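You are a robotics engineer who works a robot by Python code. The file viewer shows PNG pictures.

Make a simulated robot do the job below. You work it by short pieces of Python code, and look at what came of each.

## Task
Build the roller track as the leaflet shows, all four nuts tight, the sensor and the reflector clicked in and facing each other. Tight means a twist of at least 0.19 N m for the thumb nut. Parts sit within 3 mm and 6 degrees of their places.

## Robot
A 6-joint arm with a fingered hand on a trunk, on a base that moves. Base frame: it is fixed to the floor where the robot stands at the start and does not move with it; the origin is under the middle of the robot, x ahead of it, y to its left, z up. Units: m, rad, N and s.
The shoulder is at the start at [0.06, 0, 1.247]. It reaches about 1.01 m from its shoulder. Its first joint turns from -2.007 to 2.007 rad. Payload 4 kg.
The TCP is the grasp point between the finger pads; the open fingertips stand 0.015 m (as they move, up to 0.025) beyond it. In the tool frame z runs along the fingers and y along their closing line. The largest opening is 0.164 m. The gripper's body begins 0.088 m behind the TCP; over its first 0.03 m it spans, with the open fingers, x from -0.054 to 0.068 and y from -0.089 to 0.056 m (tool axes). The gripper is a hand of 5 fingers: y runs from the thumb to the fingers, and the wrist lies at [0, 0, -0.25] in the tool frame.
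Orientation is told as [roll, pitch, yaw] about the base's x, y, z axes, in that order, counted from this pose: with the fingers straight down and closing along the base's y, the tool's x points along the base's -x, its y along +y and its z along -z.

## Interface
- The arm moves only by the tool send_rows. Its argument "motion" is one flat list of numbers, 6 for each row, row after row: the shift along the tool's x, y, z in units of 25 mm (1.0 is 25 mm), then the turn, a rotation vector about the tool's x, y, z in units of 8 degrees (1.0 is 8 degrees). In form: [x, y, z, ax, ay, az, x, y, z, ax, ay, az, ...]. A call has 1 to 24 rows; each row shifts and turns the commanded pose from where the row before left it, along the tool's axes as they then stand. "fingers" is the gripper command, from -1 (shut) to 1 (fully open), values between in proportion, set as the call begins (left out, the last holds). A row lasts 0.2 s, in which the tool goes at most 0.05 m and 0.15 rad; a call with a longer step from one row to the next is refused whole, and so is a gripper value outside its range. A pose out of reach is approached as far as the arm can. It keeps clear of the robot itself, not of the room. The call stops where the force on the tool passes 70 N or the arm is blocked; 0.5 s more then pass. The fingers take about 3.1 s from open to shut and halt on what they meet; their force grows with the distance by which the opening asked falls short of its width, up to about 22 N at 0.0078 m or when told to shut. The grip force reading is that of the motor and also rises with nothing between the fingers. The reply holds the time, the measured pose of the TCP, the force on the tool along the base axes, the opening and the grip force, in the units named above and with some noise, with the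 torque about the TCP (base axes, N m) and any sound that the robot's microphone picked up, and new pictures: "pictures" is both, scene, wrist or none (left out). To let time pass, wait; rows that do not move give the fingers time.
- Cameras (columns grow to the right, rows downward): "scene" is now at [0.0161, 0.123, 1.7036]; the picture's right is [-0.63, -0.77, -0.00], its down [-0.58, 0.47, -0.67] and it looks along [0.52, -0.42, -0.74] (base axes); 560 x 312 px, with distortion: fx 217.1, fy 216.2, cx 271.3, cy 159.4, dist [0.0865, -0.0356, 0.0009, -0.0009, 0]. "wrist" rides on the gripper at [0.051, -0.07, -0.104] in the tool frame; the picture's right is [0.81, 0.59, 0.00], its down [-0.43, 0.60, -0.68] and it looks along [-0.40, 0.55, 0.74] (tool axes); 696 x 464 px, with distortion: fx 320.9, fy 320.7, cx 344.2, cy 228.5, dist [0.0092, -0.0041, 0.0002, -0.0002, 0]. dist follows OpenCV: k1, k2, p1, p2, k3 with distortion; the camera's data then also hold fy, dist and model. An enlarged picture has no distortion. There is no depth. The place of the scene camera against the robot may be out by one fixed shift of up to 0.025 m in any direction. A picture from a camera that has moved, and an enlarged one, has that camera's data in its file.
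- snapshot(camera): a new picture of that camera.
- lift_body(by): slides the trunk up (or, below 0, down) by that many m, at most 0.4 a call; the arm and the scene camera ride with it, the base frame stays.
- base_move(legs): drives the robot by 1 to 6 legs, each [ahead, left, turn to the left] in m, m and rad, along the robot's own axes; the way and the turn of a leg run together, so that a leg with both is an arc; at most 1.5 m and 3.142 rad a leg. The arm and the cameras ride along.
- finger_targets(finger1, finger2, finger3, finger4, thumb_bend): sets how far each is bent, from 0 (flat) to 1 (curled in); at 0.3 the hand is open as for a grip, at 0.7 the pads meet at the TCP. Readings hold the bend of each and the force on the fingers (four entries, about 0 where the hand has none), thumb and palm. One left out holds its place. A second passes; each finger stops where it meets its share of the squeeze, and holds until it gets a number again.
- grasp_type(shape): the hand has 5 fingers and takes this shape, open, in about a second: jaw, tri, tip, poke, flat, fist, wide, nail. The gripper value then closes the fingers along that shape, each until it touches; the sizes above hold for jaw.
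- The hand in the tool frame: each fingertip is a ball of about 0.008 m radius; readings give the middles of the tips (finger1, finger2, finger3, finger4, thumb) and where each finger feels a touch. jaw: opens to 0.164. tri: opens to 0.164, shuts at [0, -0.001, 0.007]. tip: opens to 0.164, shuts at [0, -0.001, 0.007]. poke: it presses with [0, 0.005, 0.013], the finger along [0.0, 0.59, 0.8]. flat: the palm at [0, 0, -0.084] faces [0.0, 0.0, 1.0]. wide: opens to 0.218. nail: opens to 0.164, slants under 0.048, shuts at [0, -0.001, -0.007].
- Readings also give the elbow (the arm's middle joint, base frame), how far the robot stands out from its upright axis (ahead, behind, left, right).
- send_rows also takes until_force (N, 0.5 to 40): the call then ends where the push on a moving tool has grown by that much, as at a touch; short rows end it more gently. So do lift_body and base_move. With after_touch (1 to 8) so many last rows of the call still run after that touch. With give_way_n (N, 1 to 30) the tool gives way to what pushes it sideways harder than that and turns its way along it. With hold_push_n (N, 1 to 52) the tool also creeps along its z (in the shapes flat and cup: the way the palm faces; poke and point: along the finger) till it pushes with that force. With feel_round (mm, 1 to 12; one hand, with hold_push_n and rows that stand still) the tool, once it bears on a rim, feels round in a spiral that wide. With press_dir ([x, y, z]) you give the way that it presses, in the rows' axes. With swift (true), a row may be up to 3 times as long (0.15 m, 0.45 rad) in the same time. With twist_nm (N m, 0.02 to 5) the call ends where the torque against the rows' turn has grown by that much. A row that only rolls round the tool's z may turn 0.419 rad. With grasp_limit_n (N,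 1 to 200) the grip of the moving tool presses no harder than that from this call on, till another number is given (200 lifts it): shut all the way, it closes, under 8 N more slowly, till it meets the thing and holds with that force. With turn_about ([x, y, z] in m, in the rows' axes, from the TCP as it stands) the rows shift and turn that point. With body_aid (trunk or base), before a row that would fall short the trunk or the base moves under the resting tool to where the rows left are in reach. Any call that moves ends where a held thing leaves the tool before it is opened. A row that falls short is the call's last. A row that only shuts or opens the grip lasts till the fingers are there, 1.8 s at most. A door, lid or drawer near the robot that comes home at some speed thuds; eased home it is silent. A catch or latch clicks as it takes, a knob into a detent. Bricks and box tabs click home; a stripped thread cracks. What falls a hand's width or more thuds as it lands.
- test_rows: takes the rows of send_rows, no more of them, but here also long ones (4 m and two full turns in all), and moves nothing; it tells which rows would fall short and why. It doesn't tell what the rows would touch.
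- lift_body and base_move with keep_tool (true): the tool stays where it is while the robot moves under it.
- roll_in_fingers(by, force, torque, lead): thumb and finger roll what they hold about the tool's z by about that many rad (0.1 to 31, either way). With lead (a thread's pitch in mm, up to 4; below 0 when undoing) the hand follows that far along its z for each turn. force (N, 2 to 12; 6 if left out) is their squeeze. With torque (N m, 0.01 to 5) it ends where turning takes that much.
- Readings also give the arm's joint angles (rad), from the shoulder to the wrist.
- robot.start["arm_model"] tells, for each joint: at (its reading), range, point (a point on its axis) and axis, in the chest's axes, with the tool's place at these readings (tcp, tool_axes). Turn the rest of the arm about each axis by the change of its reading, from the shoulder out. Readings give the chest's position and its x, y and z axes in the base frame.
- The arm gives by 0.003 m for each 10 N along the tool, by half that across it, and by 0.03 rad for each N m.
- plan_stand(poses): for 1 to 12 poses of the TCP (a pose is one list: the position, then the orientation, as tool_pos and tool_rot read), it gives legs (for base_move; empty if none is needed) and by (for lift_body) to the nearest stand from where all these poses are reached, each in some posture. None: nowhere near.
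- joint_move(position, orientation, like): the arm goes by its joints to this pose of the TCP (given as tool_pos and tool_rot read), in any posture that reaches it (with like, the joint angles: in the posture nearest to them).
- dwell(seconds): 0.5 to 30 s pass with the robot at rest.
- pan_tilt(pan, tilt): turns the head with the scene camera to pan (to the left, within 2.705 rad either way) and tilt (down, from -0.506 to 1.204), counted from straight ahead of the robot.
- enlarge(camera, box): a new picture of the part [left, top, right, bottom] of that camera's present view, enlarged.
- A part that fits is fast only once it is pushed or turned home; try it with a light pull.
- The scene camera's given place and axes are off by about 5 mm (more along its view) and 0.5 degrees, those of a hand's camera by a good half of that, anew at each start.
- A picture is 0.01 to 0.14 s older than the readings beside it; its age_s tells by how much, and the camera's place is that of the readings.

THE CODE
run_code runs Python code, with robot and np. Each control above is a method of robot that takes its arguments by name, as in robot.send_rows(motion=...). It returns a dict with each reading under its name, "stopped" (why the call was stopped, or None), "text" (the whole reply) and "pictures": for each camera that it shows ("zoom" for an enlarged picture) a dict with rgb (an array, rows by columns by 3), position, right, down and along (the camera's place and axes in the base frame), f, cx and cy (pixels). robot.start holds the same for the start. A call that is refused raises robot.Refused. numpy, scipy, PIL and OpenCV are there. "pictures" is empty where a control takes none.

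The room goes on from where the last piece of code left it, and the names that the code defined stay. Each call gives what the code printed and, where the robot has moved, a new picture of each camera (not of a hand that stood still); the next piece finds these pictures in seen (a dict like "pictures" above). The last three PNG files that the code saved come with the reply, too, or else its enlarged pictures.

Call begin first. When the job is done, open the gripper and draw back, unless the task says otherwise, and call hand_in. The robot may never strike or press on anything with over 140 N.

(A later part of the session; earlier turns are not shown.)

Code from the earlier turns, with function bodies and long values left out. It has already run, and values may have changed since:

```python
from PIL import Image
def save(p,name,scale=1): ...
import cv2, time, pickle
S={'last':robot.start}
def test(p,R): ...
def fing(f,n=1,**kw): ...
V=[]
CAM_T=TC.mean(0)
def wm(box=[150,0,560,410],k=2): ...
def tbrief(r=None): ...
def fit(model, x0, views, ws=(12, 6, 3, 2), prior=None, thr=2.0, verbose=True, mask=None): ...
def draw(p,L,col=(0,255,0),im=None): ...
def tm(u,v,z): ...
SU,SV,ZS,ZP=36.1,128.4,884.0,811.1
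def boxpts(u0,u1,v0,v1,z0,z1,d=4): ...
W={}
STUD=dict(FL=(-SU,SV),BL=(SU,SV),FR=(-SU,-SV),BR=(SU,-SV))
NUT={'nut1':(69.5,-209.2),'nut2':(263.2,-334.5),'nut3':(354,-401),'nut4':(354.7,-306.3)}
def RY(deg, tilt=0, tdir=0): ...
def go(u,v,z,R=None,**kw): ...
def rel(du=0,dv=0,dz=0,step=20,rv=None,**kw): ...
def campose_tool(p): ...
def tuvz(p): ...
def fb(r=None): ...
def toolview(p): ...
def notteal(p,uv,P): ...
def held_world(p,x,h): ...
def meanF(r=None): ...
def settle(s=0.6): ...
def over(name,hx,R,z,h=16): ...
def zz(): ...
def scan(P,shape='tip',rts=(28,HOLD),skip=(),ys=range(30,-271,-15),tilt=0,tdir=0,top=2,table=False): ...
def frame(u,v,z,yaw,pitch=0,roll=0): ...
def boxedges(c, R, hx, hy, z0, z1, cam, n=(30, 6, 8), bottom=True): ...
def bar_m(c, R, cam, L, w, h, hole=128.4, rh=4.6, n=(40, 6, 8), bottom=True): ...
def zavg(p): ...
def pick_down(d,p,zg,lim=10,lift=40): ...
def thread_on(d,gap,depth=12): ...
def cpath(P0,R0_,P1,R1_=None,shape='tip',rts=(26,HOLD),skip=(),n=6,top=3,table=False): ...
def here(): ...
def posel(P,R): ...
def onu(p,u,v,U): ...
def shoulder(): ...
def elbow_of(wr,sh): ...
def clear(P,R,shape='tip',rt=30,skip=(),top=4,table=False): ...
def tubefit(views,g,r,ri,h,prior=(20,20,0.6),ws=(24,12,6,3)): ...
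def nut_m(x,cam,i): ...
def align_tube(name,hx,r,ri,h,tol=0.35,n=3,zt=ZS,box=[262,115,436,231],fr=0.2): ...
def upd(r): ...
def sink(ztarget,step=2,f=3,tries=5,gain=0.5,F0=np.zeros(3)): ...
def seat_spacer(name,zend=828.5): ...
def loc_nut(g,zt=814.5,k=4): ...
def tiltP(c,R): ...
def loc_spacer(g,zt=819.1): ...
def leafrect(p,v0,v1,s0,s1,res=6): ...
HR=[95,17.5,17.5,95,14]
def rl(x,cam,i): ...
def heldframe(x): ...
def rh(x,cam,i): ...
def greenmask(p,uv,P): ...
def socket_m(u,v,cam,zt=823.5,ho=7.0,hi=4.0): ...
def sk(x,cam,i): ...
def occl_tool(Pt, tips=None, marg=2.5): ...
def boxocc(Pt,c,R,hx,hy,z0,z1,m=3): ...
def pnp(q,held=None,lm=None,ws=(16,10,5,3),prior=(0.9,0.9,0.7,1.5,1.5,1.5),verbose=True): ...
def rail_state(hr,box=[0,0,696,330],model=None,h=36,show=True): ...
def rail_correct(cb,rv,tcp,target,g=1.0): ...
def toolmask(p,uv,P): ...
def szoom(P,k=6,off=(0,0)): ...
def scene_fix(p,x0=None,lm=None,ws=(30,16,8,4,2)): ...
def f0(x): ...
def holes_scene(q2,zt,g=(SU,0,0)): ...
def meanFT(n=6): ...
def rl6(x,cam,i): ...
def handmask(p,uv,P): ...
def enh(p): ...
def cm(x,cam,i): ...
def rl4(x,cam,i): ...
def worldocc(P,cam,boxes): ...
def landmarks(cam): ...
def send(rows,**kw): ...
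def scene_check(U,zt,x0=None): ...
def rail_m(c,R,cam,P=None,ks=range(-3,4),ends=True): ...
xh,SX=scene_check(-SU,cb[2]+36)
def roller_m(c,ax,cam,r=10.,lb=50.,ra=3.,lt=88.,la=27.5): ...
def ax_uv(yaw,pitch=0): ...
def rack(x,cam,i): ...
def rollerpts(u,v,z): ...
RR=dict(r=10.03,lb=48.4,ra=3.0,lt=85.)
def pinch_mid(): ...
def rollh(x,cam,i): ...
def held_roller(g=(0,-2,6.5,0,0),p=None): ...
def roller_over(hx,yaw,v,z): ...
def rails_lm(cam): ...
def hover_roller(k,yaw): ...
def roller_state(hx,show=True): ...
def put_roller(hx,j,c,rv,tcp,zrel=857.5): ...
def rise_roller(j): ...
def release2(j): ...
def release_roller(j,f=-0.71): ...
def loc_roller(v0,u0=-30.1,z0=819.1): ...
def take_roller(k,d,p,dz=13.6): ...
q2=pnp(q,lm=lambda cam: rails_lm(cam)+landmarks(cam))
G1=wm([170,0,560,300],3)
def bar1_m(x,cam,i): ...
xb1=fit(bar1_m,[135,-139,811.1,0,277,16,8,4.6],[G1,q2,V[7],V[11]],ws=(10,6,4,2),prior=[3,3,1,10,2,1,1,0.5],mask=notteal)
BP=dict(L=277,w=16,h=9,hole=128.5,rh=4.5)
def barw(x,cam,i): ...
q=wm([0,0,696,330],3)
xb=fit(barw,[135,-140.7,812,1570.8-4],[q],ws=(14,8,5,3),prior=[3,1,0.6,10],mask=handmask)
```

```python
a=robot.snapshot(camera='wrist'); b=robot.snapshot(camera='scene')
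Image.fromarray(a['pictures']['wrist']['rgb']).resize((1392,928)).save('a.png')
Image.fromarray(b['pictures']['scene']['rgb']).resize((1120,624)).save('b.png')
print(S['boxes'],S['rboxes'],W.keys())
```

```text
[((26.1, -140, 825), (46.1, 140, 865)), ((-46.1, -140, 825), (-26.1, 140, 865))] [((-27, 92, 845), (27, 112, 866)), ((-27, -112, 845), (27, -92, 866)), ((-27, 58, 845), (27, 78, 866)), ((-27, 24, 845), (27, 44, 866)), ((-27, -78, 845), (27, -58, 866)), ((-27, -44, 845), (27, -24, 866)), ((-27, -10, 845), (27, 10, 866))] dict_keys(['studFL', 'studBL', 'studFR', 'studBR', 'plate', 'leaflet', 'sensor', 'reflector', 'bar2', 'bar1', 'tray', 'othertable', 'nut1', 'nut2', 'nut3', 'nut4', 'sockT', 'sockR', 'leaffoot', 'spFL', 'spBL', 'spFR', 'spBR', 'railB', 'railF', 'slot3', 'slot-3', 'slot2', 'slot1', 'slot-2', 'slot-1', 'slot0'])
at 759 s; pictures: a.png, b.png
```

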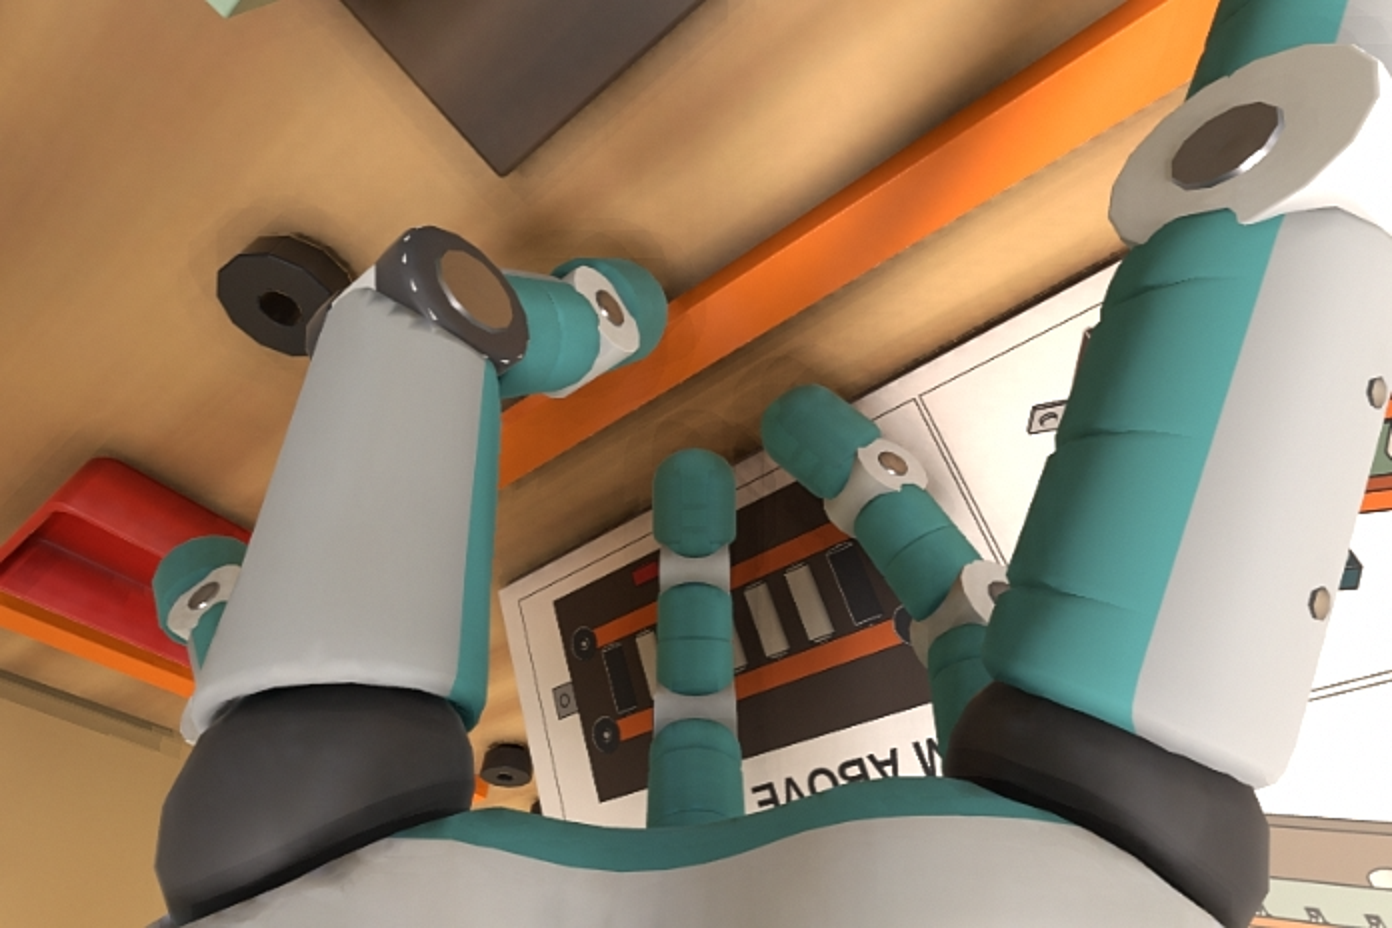

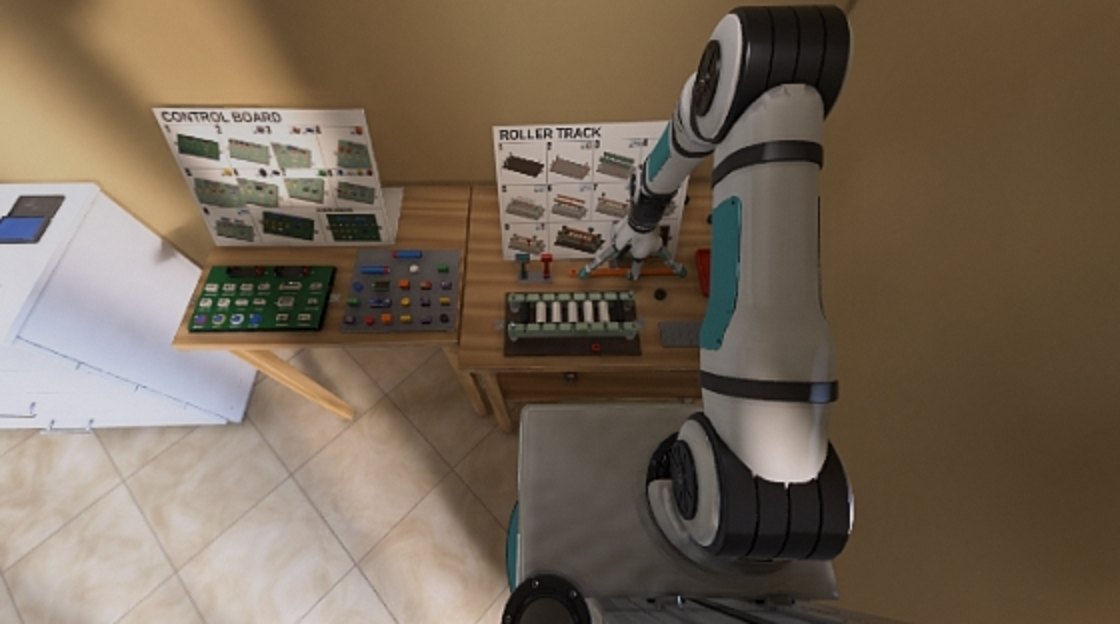

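```python
print(pinch_mid()); fb()
rel(1.0,0.8,0)
r=rel(0,0,820-zz(),step=8,until_force=4); tbrief()
settle(0.6); q=wm([0,0,696,330],3); print(tuvz(q))
xb2=fit(barw,xb,[q],ws=(10,6,3,2),prior=(2,0.3,0.5,10),mask=notteal,thr=1.2)
Image.fromarray(cv2.resize(draw(q,barw(xb2,q['position'],0)),None,fx=0.7,fy=0.7,interpolation=cv2.INTER_AREA)).save('a.png')
```

```text
(np.float64(-3.200000000000001), np.float64(44.0))
w 0.0316 g 0.2 ff [0.1, 0.1, 0.0, 0.0, 0.0, 0.1] tips [[113.6, -36.4, -11.2], [14.9, 18.6, 6.9], [-14.7, 19.0, 7.4], [-113.4, -37.3, -11.3], [-0.1, -25.2, 6.9]]
t 760.6 uvz [ 137.7 -139.8  821.8] rot [0.001, -0.001, -1.748] F [-0.1, -0.1, 0.4] T [0.01, -0.01, -0.02] w 0.0316 g 0.1
[ 136.0075 -140.6868  821.2533]
fit [ 134.2  -140.7   812.58 1566.71] sd [0.2  0.3  0.35 0.81] inl 114 / 328 med 0.44
at 761 s; pictures: scene, wrist, a.png
```

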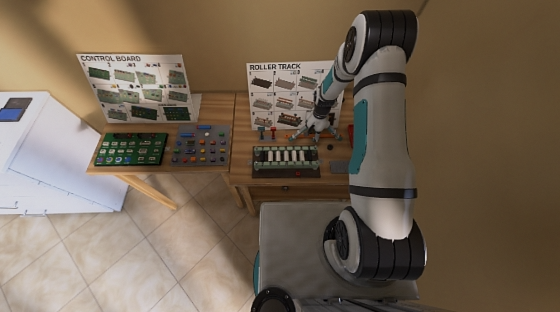

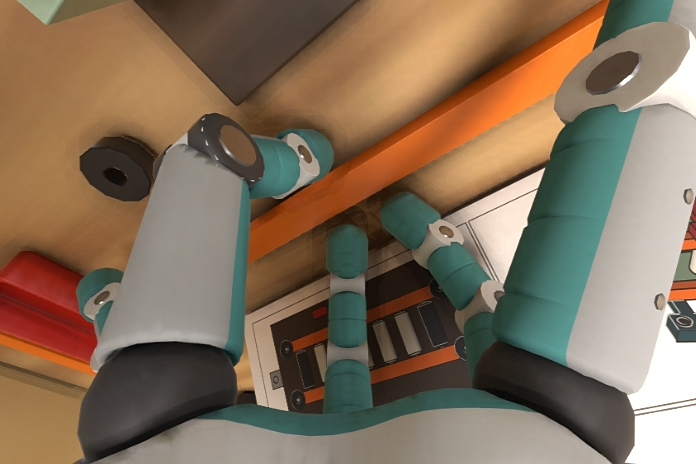

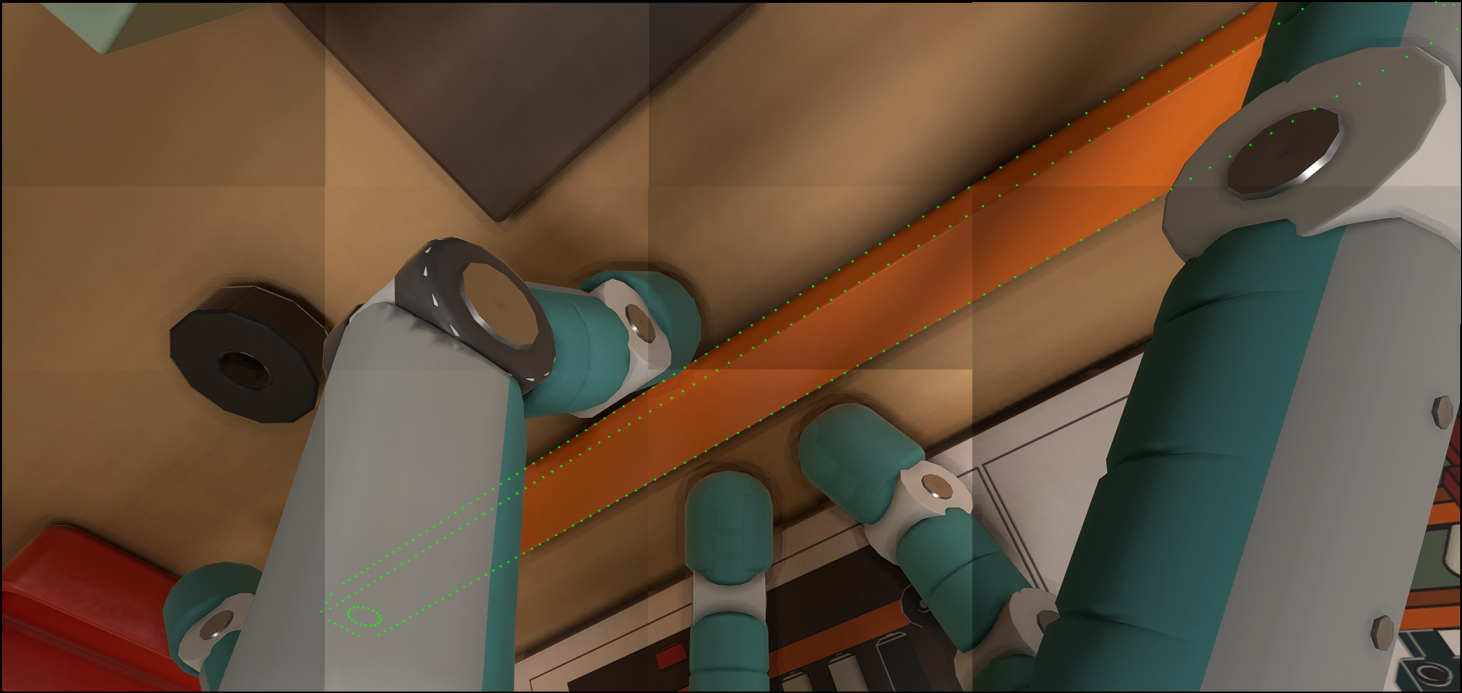

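```python
r=rel(0,0,-9,step=1.5,until_force=1.5); tbrief(); fb()
settle(0.6); print(meanF(), zz())
```

```text
STOP: stopped in row 6: the force on the tool changed by as much a
t 763.0 uvz [ 136.  -141.4  815.4] rot [0.001, -0.001, -1.748] F [-0.1, -0.4, -0.2] T [0.03, 0.03, -0.02] w 0.0316 g 0.1
w 0.0316 g 0.1 ff [0.0, 0.1, 0.0, 0.0, 0.1, 0.0] tips [[113.6, -36.4, -11.2], [14.9, 18.6, 6.9], [-14.7, 19.0, 7.4], [-113.4, -37.3, -11.3], [-0.2, -24.1, 6.6]]
[ 0.0133 -0.018   0.13  ] 815.3999999999999
at 764 s; pictures: scene, wrist
```

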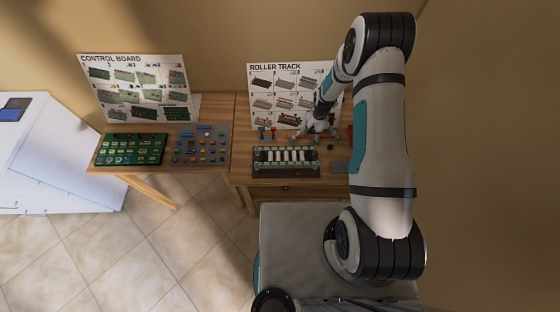

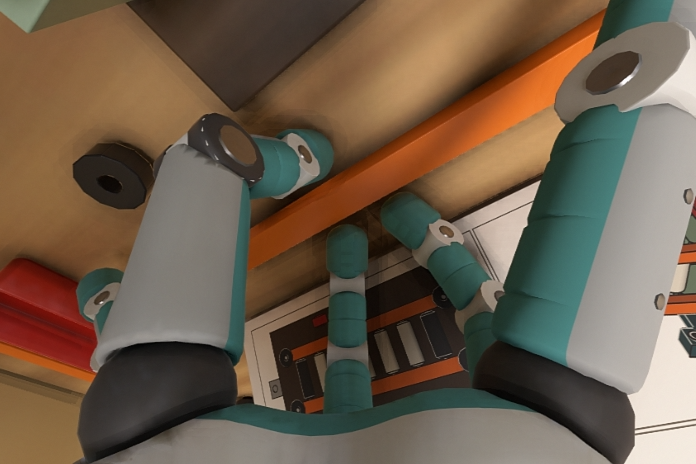

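```python
r=fing(-1,grasp_limit_n=9); r=send([[0]*6]*2); fb(); tbrief(); print(meanF())
P_pick=here(); print(P_pick)
def bh(x,cam,i):
    c,R=heldframe(x); return bar_m(c,R,cam,**BP,n=(90,6,3))
settle(0.6); q=wm([0,0,696,330],3); print(tuvz(q)); q_pick=q
t,R=campose_tool(q); c0=R.T@(tm(134.2,-140.7,812.3)-t)*1000; print(c0)
hb=fit(bh,[c0[0],c0[1],c0[2],0,0,0],[toolview(q)],ws=(12,6,3,2),prior=[0.01,3,1,40,20,30],mask=toolmask,thr=1.2)
im=draw(toolview(q),bh(hb,CAM_T,0))
Image.fromarray(cv2.resize(im,None,fx=0.7,fy=0.7,interpolation=cv2.INTER_AREA)).save('a.png')
```

```text
w 0.0145 g 8.6 ff [0.0, 5.0, 4.6, 0.0, 10.0, 0.0] tips [[103.3, -34.2, -1.9], [8.1, 13.6, 5.1], [-9.2, 13.3, 5.7], [-103.6, -34.2, -2.0], [-0.1, -14.3, 7.1]]
t 765.2 uvz [ 135.9 -141.3  815.3] rot [0.001, 0.001, -1.748] F [0.1, 0.2, -1.4] T [0.07, 0.01, 0.01] w 0.0145 g 8.6
[0.3379 0.3329 1.12  ]
[ 135.9157 -141.2861  815.3   ]
[ 135.6491 -141.0035  815.6592]
[ 0.3081 -1.4541  3.3567]
fit [ 0.31 -1.41  2.74 19.66  2.9  -6.93] sd [ 0.01  0.41  0.63 10.93 11.02  7.59] inl 72 / 328 med 0.21
at 766 s; pictures: scene, wrist, a.png
```

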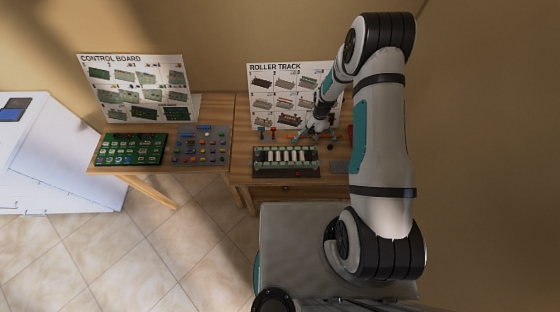

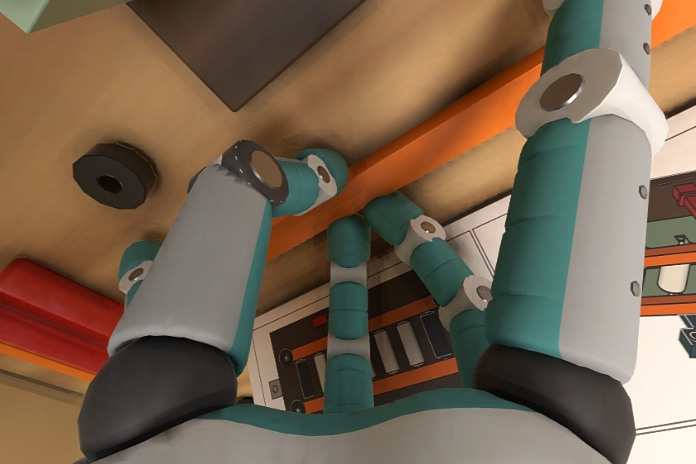

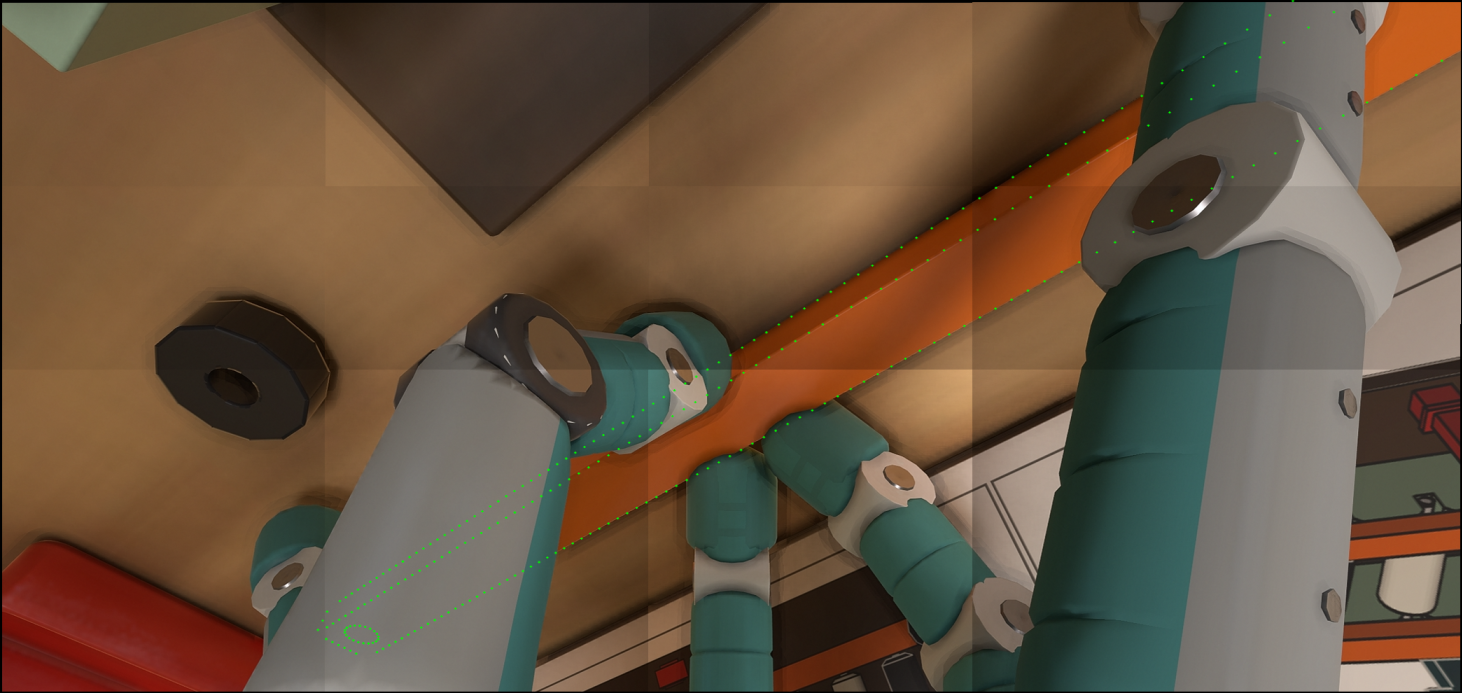

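```python
rel(0,0,15,step=5); fb(); tbrief()
def bar_hand(hb,show=True):
    settle(0.6); q=wm([0,0,696,330],3)
    hb=fit(bh,hb,[toolview(q)],ws=(14,8,4,2),prior=[0.01,2,1,40,30,30],mask=toolmask,thr=1.2)
    if show:
        im=draw(toolview(q),bh(hb,CAM_T,0))
        Image.fromarray(cv2.resize(im,None,fx=0.7,fy=0.7,interpolation=cv2.INTER_AREA)).save('a.png')
    return hb,q
hb,q=bar_hand(hb); fb(); print(meanF())
```

```text
w 0.0143 g 9.6 ff [0.0, 5.1, 4.5, 0.0, 9.9, 0.1] tips [[101.0, -33.1, 0.7], [8.8, 12.9, 6.5], [-9.2, 13.3, 5.7], [-95.5, -30.9, 2.5], [-0.1, -14.3, 7.1]]
t 766.8 uvz [ 136.2 -141.3  831.3] rot [0.002, -0.001, -1.748] F [0.5, -0.1, -0.3] T [0.02, 0.01, 0.0] w 0.0143 g 9.6
fit [ 0.31 -1.89  2.37 39.43  4.45 -3.35] sd [ 0.01  0.43  0.67 10.4  11.99  8.22] inl 69 / 328 med 0.29
w 0.0139 g 9.4 ff [0.1, 5.7, 4.6, 0.1, 10.2, 0.1] tips [[101.0, -33.1, 0.7], [8.3, 12.3, 7.3], [-9.5, 13.4, 7.4], [-95.5, -30.9, 2.5], [0.2, -14.5, 6.6]]
[-0.1307  0.1092 -0.18  ]
at 767 s; pictures: scene, wrist, a.png
```

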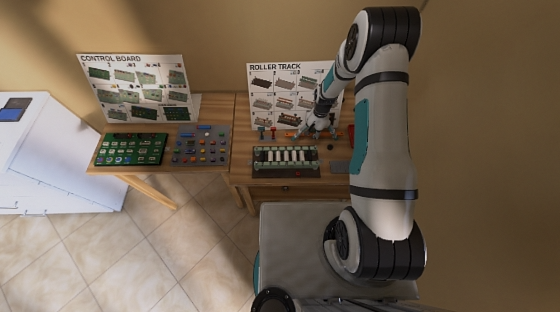

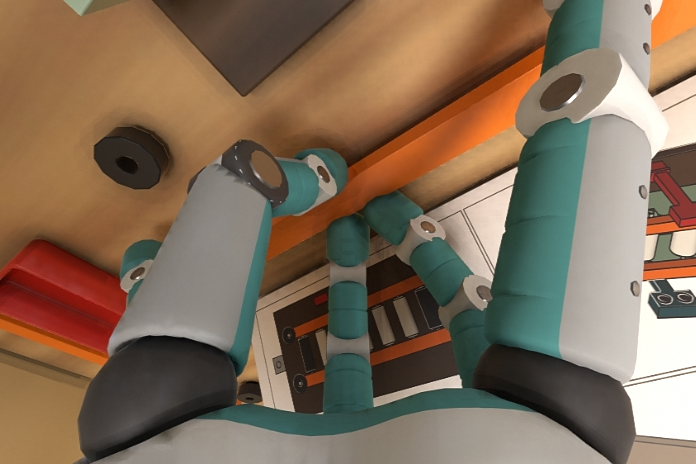

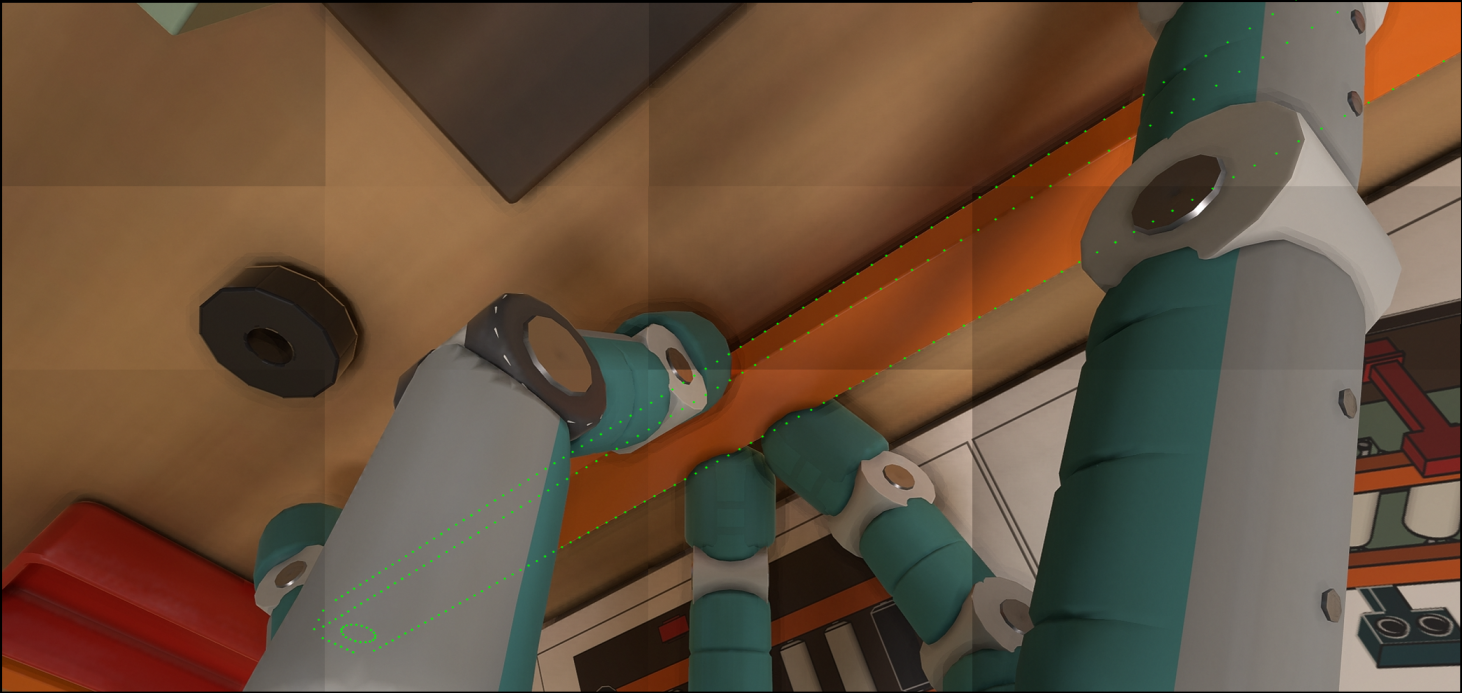

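```python
R=RY(-90)
print(cpath((136,-141,831),R,(136,-141,925),skip=('bar1',)))
print(cpath((136,-141,925),R,(38,-141,925),skip=('bar1',)))
print(cpath((38,-141,925),R,(38,0,925),skip=('bar1',)))
print(cpath((38,0,925),R,(38,0,898),skip=('bar1',)))
print(cpath((38,0,898),R,(38,0,880),skip=('bar1',)))
print(test(tm(38,0,925),R))
go(136,-141,925,R,step=0.015); go(38,-100,925,R,step=0.015); go(38,0,925,R,step=0.015); go(38,0,905,R,step=0.008); tbrief(); fb()
hb,cb,rv,tcp=rail_state(hb,model=bh,h=9); print(np.round(rv*1000,1),tcp)
```

```text
[(18.2, 'leaflet', 'f2.0'), (20.5, 'leaffoot', 'f2.2'), (21.0, 'plate', 'f1.2')]
[(26.7, 'studBR', 'f5.2'), (45.9, 'slot-1', 'f1.2'), (46.1, 'slot-2', 'f1.2')]
[(27.7, 'studBR', 'f2.2'), (43.7, 'slot0', 'f5.2'), (43.7, 'slot1', 'f1.2')]
[(16.7, 'slot0', 'f5.2'), (18.6, 'slot-3', 'f4.2'), (18.6, 'slot3', 'f1.2')]
[(-1.3, 'slot0', 'f5.2'), (2.2, 'slot-3', 'f4.2'), (2.2, 'slot3', 'f1.2')]
every row is in reach
fingertips at the last pose, as now bent (base frame): [[0.51, 0.036, 0.926], [0.539, -0.061, 0.919], [0.537, -0.079, 0.919], [0.479, -0.157, 0.923], [0.511, -0.065, 0.919]]
t 774.1 uvz [ 36.1  -0.9 904.9] rot [0.0, 0.001, -1.74] F [-0.3, 0.1, -0.3] T [0.02, 0.01, -0.01] w 0.0136 g 9.6
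w 0.0136 g 9.6 ff [0.0, 5.5, 4.9, 0.0, 10.5, 0.0] tips [[101.0, -33.1, 0.7], [8.3, 12.3, 7.3], [-8.8, 12.3, 7.6], [-95.5, -30.9, 2.5], [0.2, -14.5, 6.6]]
fit [ 0.31 -2.19  2.37 42.88  1.9  -6.36] sd [ 2.    0.37  0.59  8.68 10.18  7.05] inl 71 / 328 med 0.11
fit [-0.22 -0.36 -0.59  0.49  0.51  0.39] sd [0.27 0.29 0.29 1.34 1.04 0.99] inl 93 / 129 med 0.32
 bottom centre [ 34.28  -0.02 893.29] L hole [ 33.12 128.48 893.48] R hole [  35.44 -128.51  893.09] up [ 43.2  -1.1 999.1]
[ -1.3 -43.2  -9. ] [ 36.8575  -0.3266 904.6507]
at 775 s; pictures: scene, wrist, a.png
```

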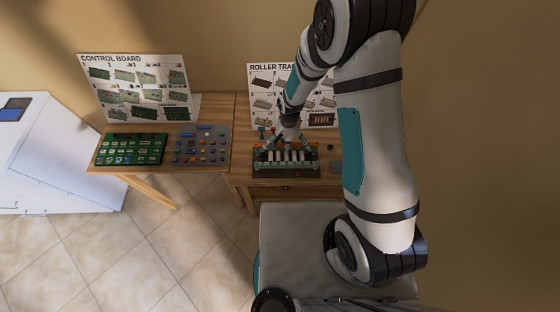

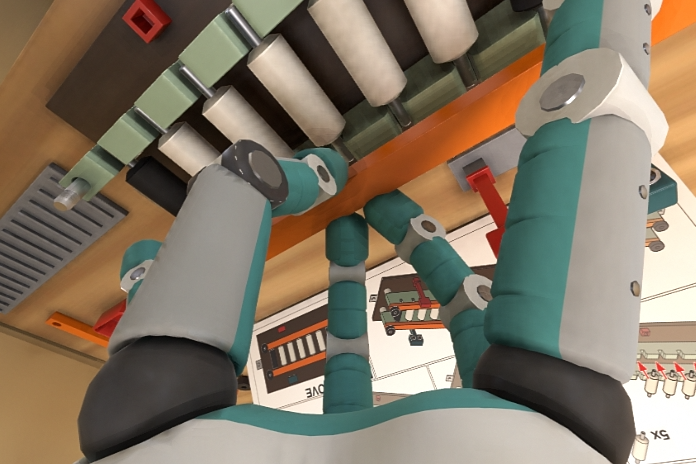

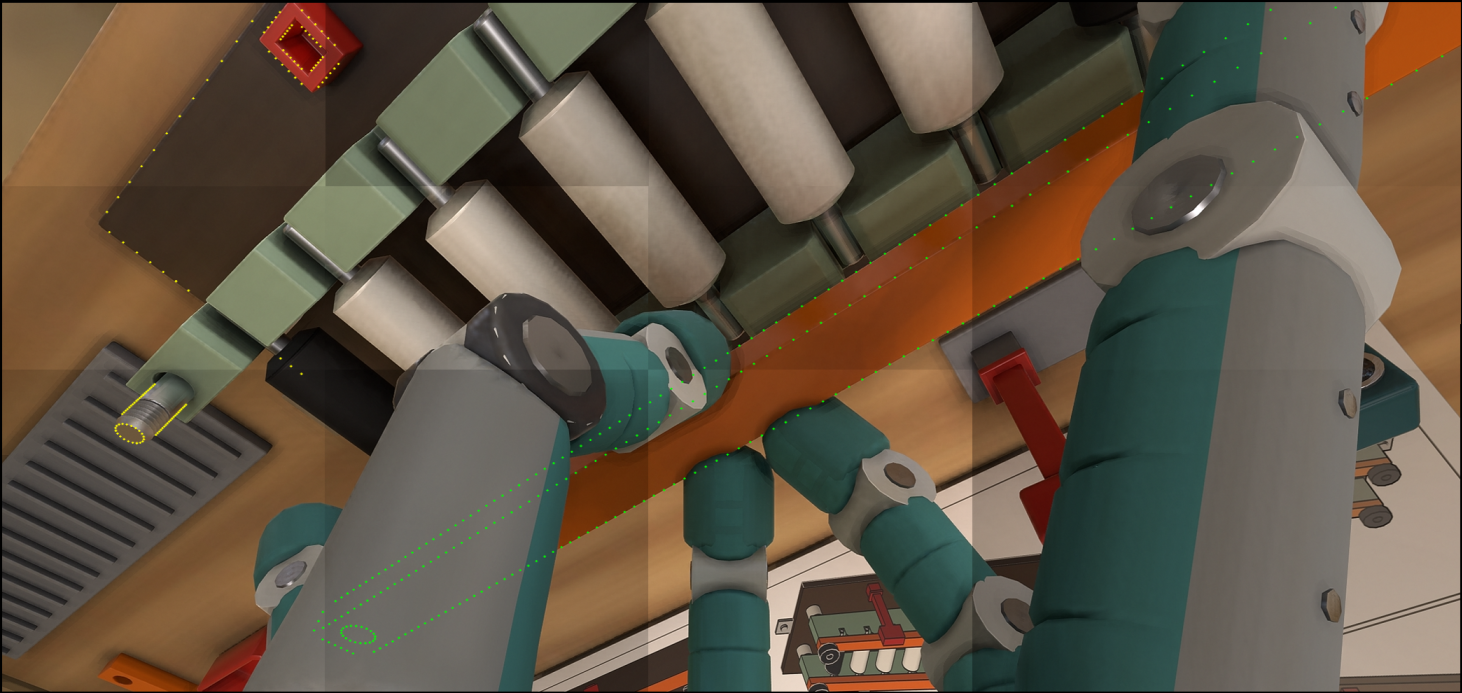

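```python
print(SX)
p=szoom([SU+10,0,860]); print(p['rgb'].shape)
Image.fromarray(cv2.resize(p['rgb'],None,fx=2.8,fy=2.8,interpolation=cv2.INTER_CUBIC)).save('b.png')
xh,x=scene_check(34.3,902.3)
```

```text
[ -8.2947   2.9768  -7.2665   5.9603  -4.0687 -10.1216]
(312, 560, 3)
fit [ -8.73   3.38  -6.91   5.75  -4.54 -10.7 ] sd [4.25 2.98 2.37 2.96 5.13 2.31] inl 195 / 274 med 0.21
fit [34.22  0.04  8.34] sd [0.4  0.39 3.13] inl 44 / 48 med 0.24
 scene: L hole u 33.15 R hole u 35.29 v 0.04
at 775 s; pictures: b.png, a.png
```

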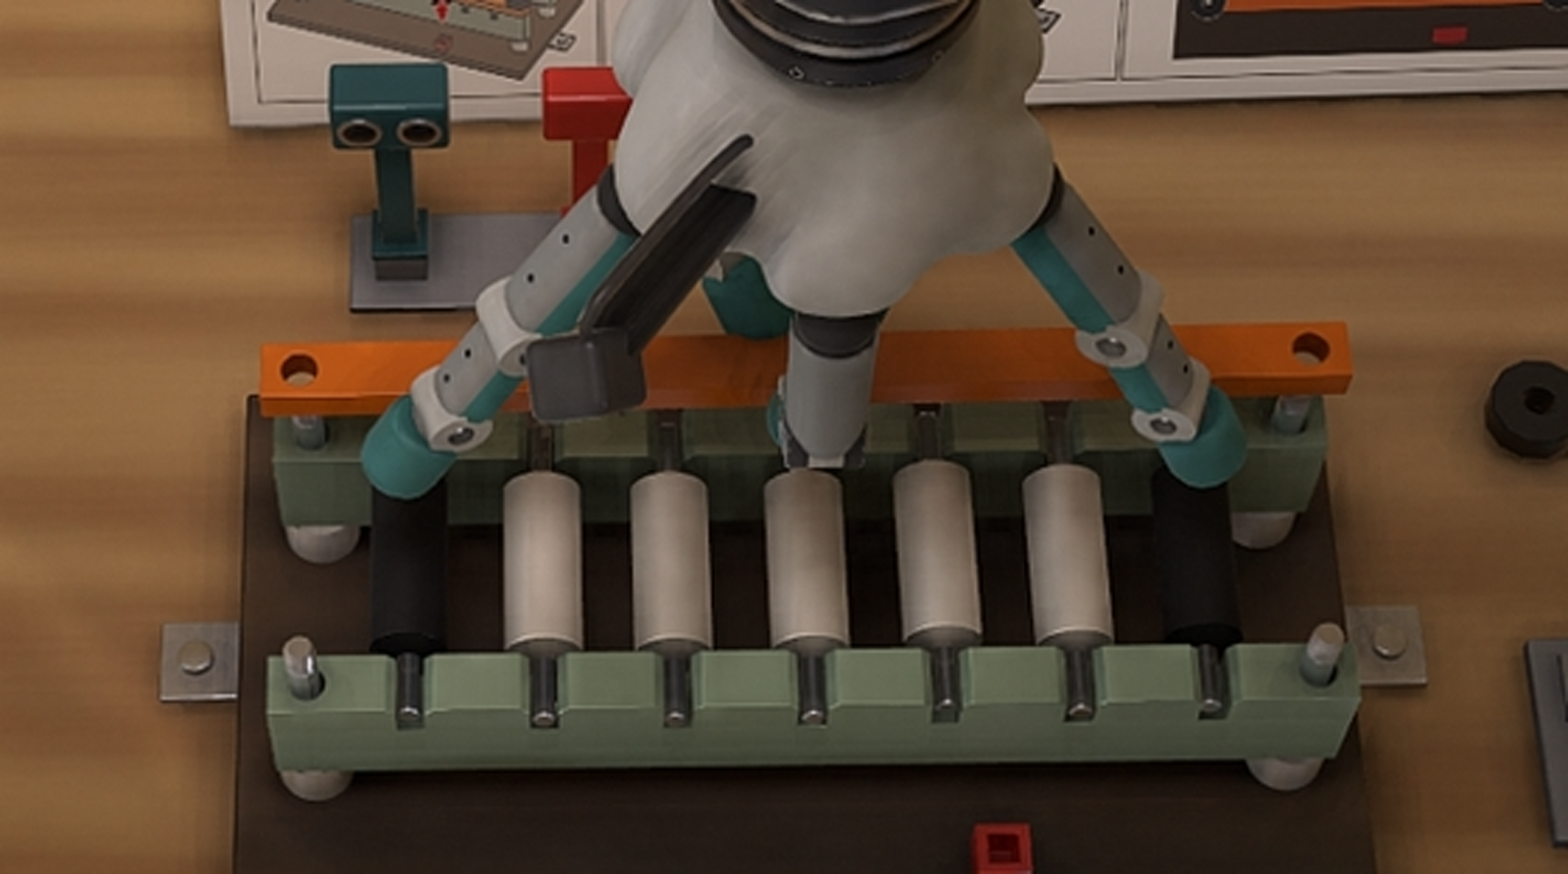

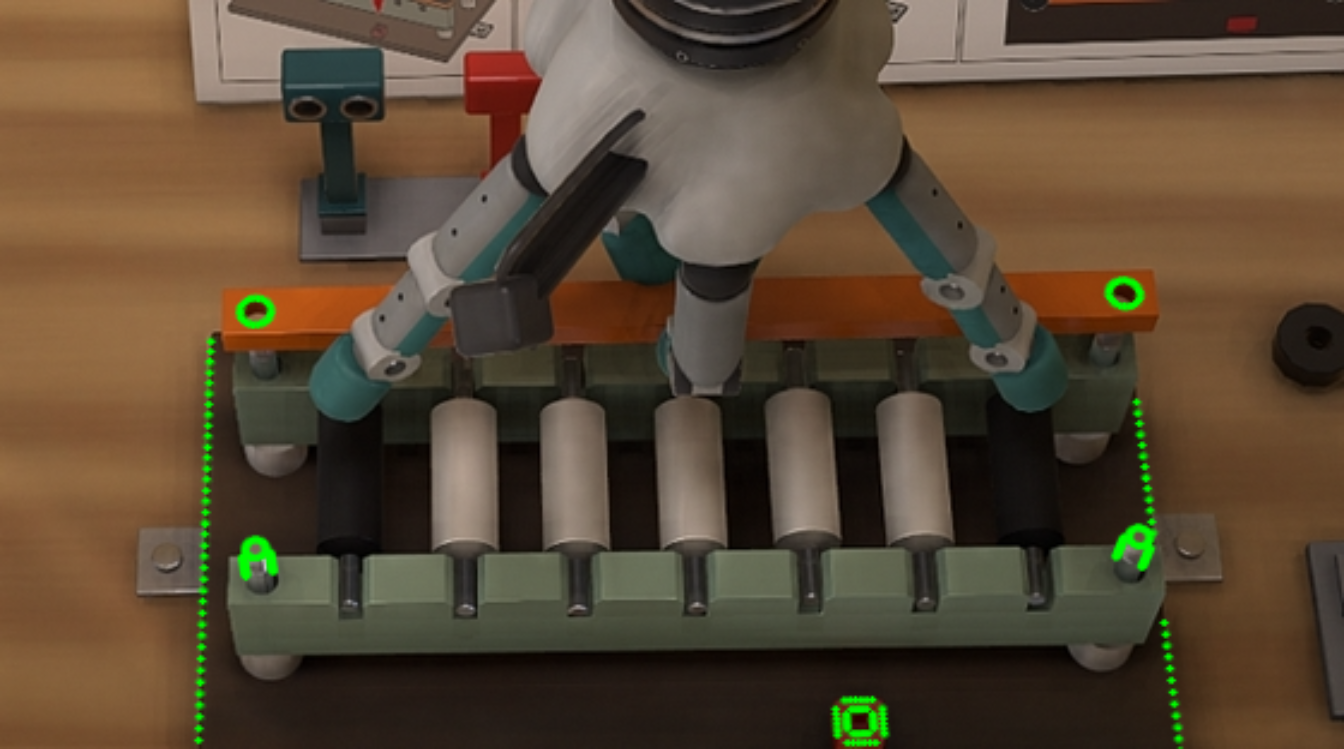

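```python
rv2=np.array([-0.001,-0.025,-0.0075])
rail_correct(cb,rv2,tcp,(36.1,0,887.0)); tbrief()
hb,cb,rv,tcp=rail_state(hb,model=bh,h=9,show=False); print(np.round(rv*1000,1),tcp)
xh,x=scene_check(cb[0],cb[2]+9)
```

```text
t 775.4 uvz [ 38.3  -0.7 900.6] rot [0.024, -0.002, -1.748] F [0.0, 0.9, 0.6] T [-0.01, -0.01, -0.02] w 0.0136 g 8.8
fit [ 0.31 -2.18  2.38 44.38  1.92 -6.4 ] sd [2.   0.37 0.58 8.59 9.89 6.87] inl 71 / 328 med 0.08
fit [-0.41 -0.13 -0.43  0.28  0.06 -0.38] sd [0.26 0.28 0.27 1.22 1.02 0.97] inl 102 / 128 med 0.21
 bottom centre [ 36.73   1.13 889.4 ] L hole [ 36.65 129.63 889.46] R hole [  36.81 -127.37  889.33] up [ 18.6  -0.5 999.8]
[ -0.5 -18.6  -0.6] [ 39.0086   0.8091 900.8366]
fit [ -8.5    2.65  -6.89   6.34  -4.36 -10.26] sd [4.31 2.9  2.39 2.88 5.21 2.34] inl 181 / 274 med 0.13
fit [36.29  0.42  0.51] sd [0.42 0.45 3.29] inl 42 / 48 med 0.36
 scene: L hole u 36.22 R hole u 36.35 v 0.42
at 776 s; pictures: scene, wrist, a.png
```

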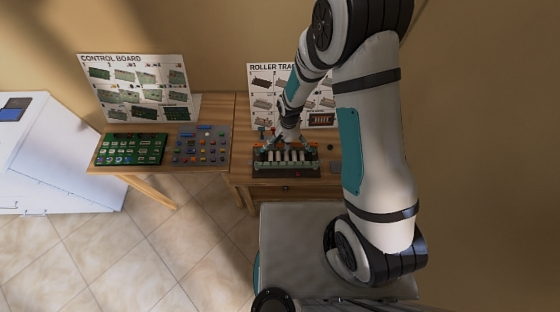

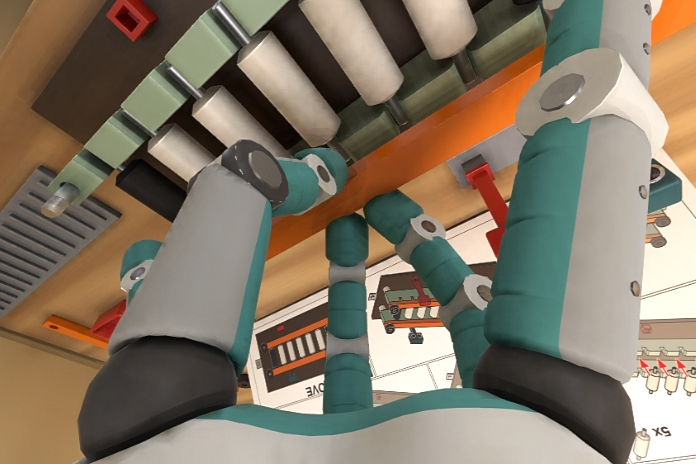

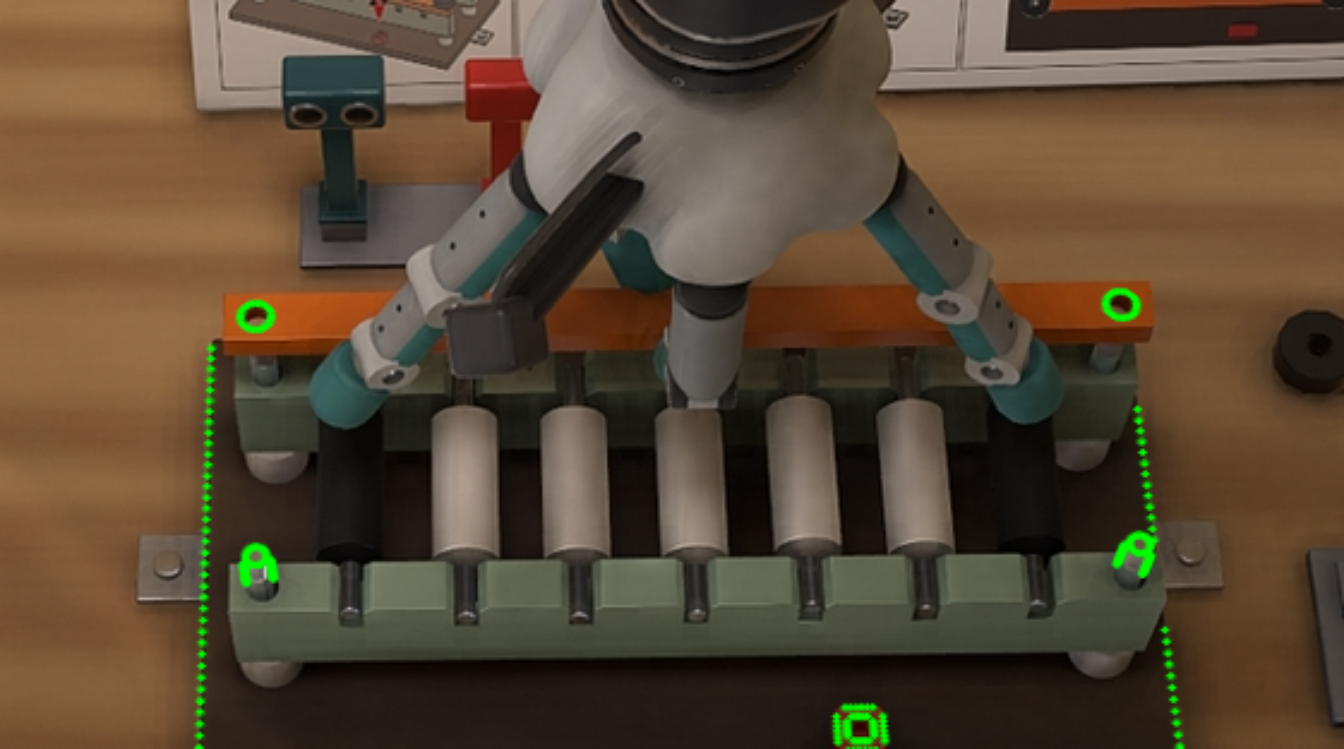

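```python
F0=meanF()
rel(-0.3,-0.6,-2,step=2)
r=rel(0,0,-8,step=1.5,until_force=1.5); tbrief(); fb()
hb,cb,rv,tcp=rail_state(hb,model=bh,h=9,show=False); print(np.round(rv*1000,1),tcp, meanF()-F0)
xh,x=scene_check(cb[0],cb[2]+9)
```

```text
STOP: stopped in row 2: the force on the tool changed by as much a
t 777.8 uvz [ 38.7  -1.  896. ] rot [0.024, -0.002, -1.748] F [0.2, -0.5, -0.6] T [0.03, 0.0, -0.01] w 0.0139 g 9.2
w 0.0139 g 9.2 ff [0.0, 5.7, 5.2, 0.0, 10.9, 0.0] tips [[101.0, -33.1, 0.7], [8.3, 12.3, 7.3], [-8.8, 12.3, 7.6], [-95.5, -30.9, 2.5], [0.2, -14.5, 6.6]]
fit [  0.31  -2.08   2.34  51.51  -3.26 -10.15] sd [ 2.    0.37  0.59  8.69 10.15  7.  ] inl 71 / 328 med 0.11
fit [-1.13 -0.06 -0.28  0.24  0.54 -0.45] sd [0.25 0.28 0.28 1.35 1.01 0.97] inl 93 / 128 med 0.26
 bottom centre [ 36.52   0.06 884.77] L hole [ 35.95 128.56 883.98] R hole [  37.1  -128.43  885.55] up [ 27.2   6.2 999.6]
[  6.2 -27.3  -4.4] [ 38.7905  -0.1918 896.1528] [0.0435 0.5659 0.29  ]
fit [ -8.39   2.87  -6.92   6.1   -4.26 -10.26] sd [4.31 2.9  2.39 2.88 5.21 2.33] inl 184 / 274 med 0.14
fit [36.41 -0.    7.02] sd [0.36 0.36 2.82] inl 47 / 48 med 0.11
 scene: L hole u 35.51 R hole u 37.31 v -0.0
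at 779 s; pictures: scene, wrist, a.png
```

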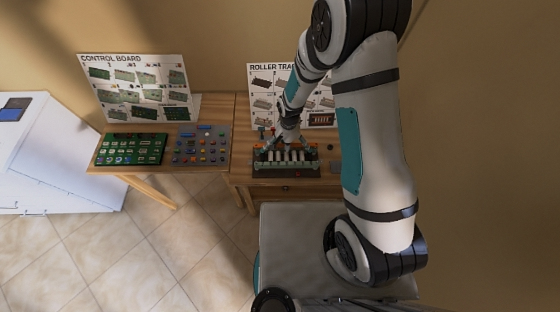

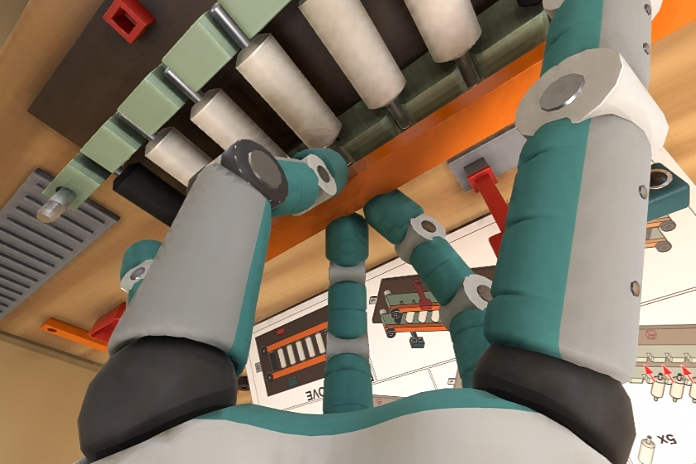

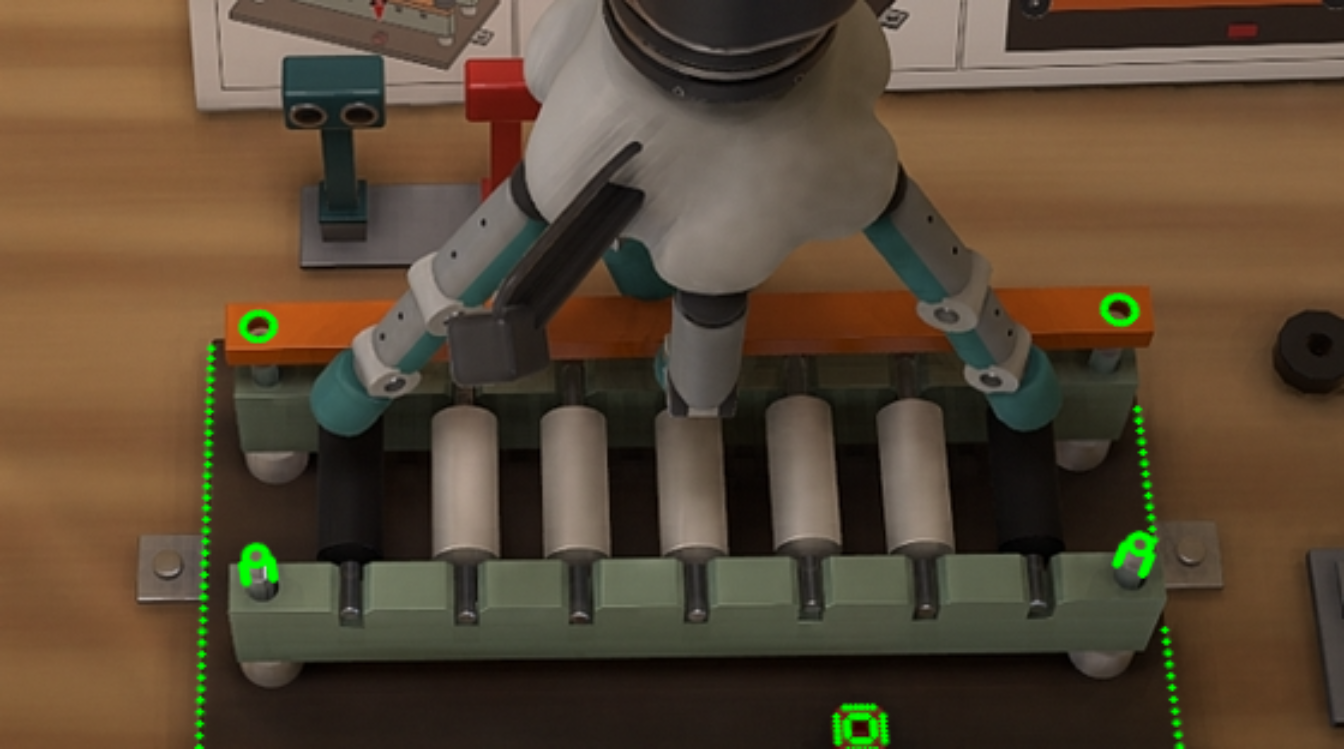

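```python
print(meanFT(3))
rel(-0.3,0.5,0.3,step=2); settle(0.6); print(meanFT(2), here())
r=rel(0,0,-4,step=1.0,until_force=2); tbrief(); fb()
hb,cb,rv,tcp=rail_state(hb,model=bh,h=9,show=False); print(np.round(rv*1000,1),tcp, meanF()-F0)
xh,x=scene_check(cb[0],cb[2]+9)
```

```text
(array([-0.0688,  0.0455, -0.2267]), array([-0.0116,  0.0081,  0.0067]))
(array([-0.0818,  0.0619, -0.26  ]), array([ 0.0133, -0.018 ,  0.005 ])) [ 38.714    0.0253 897.    ]
t 783.6 uvz [ 38.2   1.1 892.7] rot [0.024, -0.002, -1.749] F [-0.3, -1.3, -1.0] T [-0.01, -0.01, 0.03] w 0.0139 g 9.3
w 0.0139 g 9.3 ff [0.0, 5.7, 5.1, 0.0, 11.0, 0.0] tips [[101.0, -33.1, 0.7], [8.3, 12.3, 7.3], [-8.8, 12.3, 7.6], [-95.5, -30.9, 2.5], [0.2, -14.5, 6.6]]
fit [ 0.31 -2.15  2.29 55.18  1.84 -5.62] sd [2.   0.37 0.58 8.37 9.81 6.89] inl 73 / 328 med 0.09
fit [-0.55  0.32 -0.01  0.3   0.79 -0.1 ] sd [0.26 0.27 0.28 1.35 1.04 0.96] inl 94 / 130 med 0.33
 bottom centre [ 35.91   0.93 881.86] L hole [ 35.84 129.43 881.73] R hole [  35.97 -127.57  881.98] up [ 29.8   1.  999.6]
[  1.  -29.8  -0.5] [ 38.2645   0.6285 893.1953] [-0.1882 -0.7839  0.28  ]
fit [ -8.59   2.68  -7.04   6.41  -4.56 -10.57] sd [4.33 3.   2.41 2.97 5.24 2.4 ] inl 183 / 273 med 0.18
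fit [36.13  0.65 -0.  ] sd [0.36 0.37 2.8 ] inl 48 / 48 med 0.08
 scene: L hole u 36.13 R hole u 36.13 v 0.65
at 784 s; pictures: scene, wrist, a.png
```

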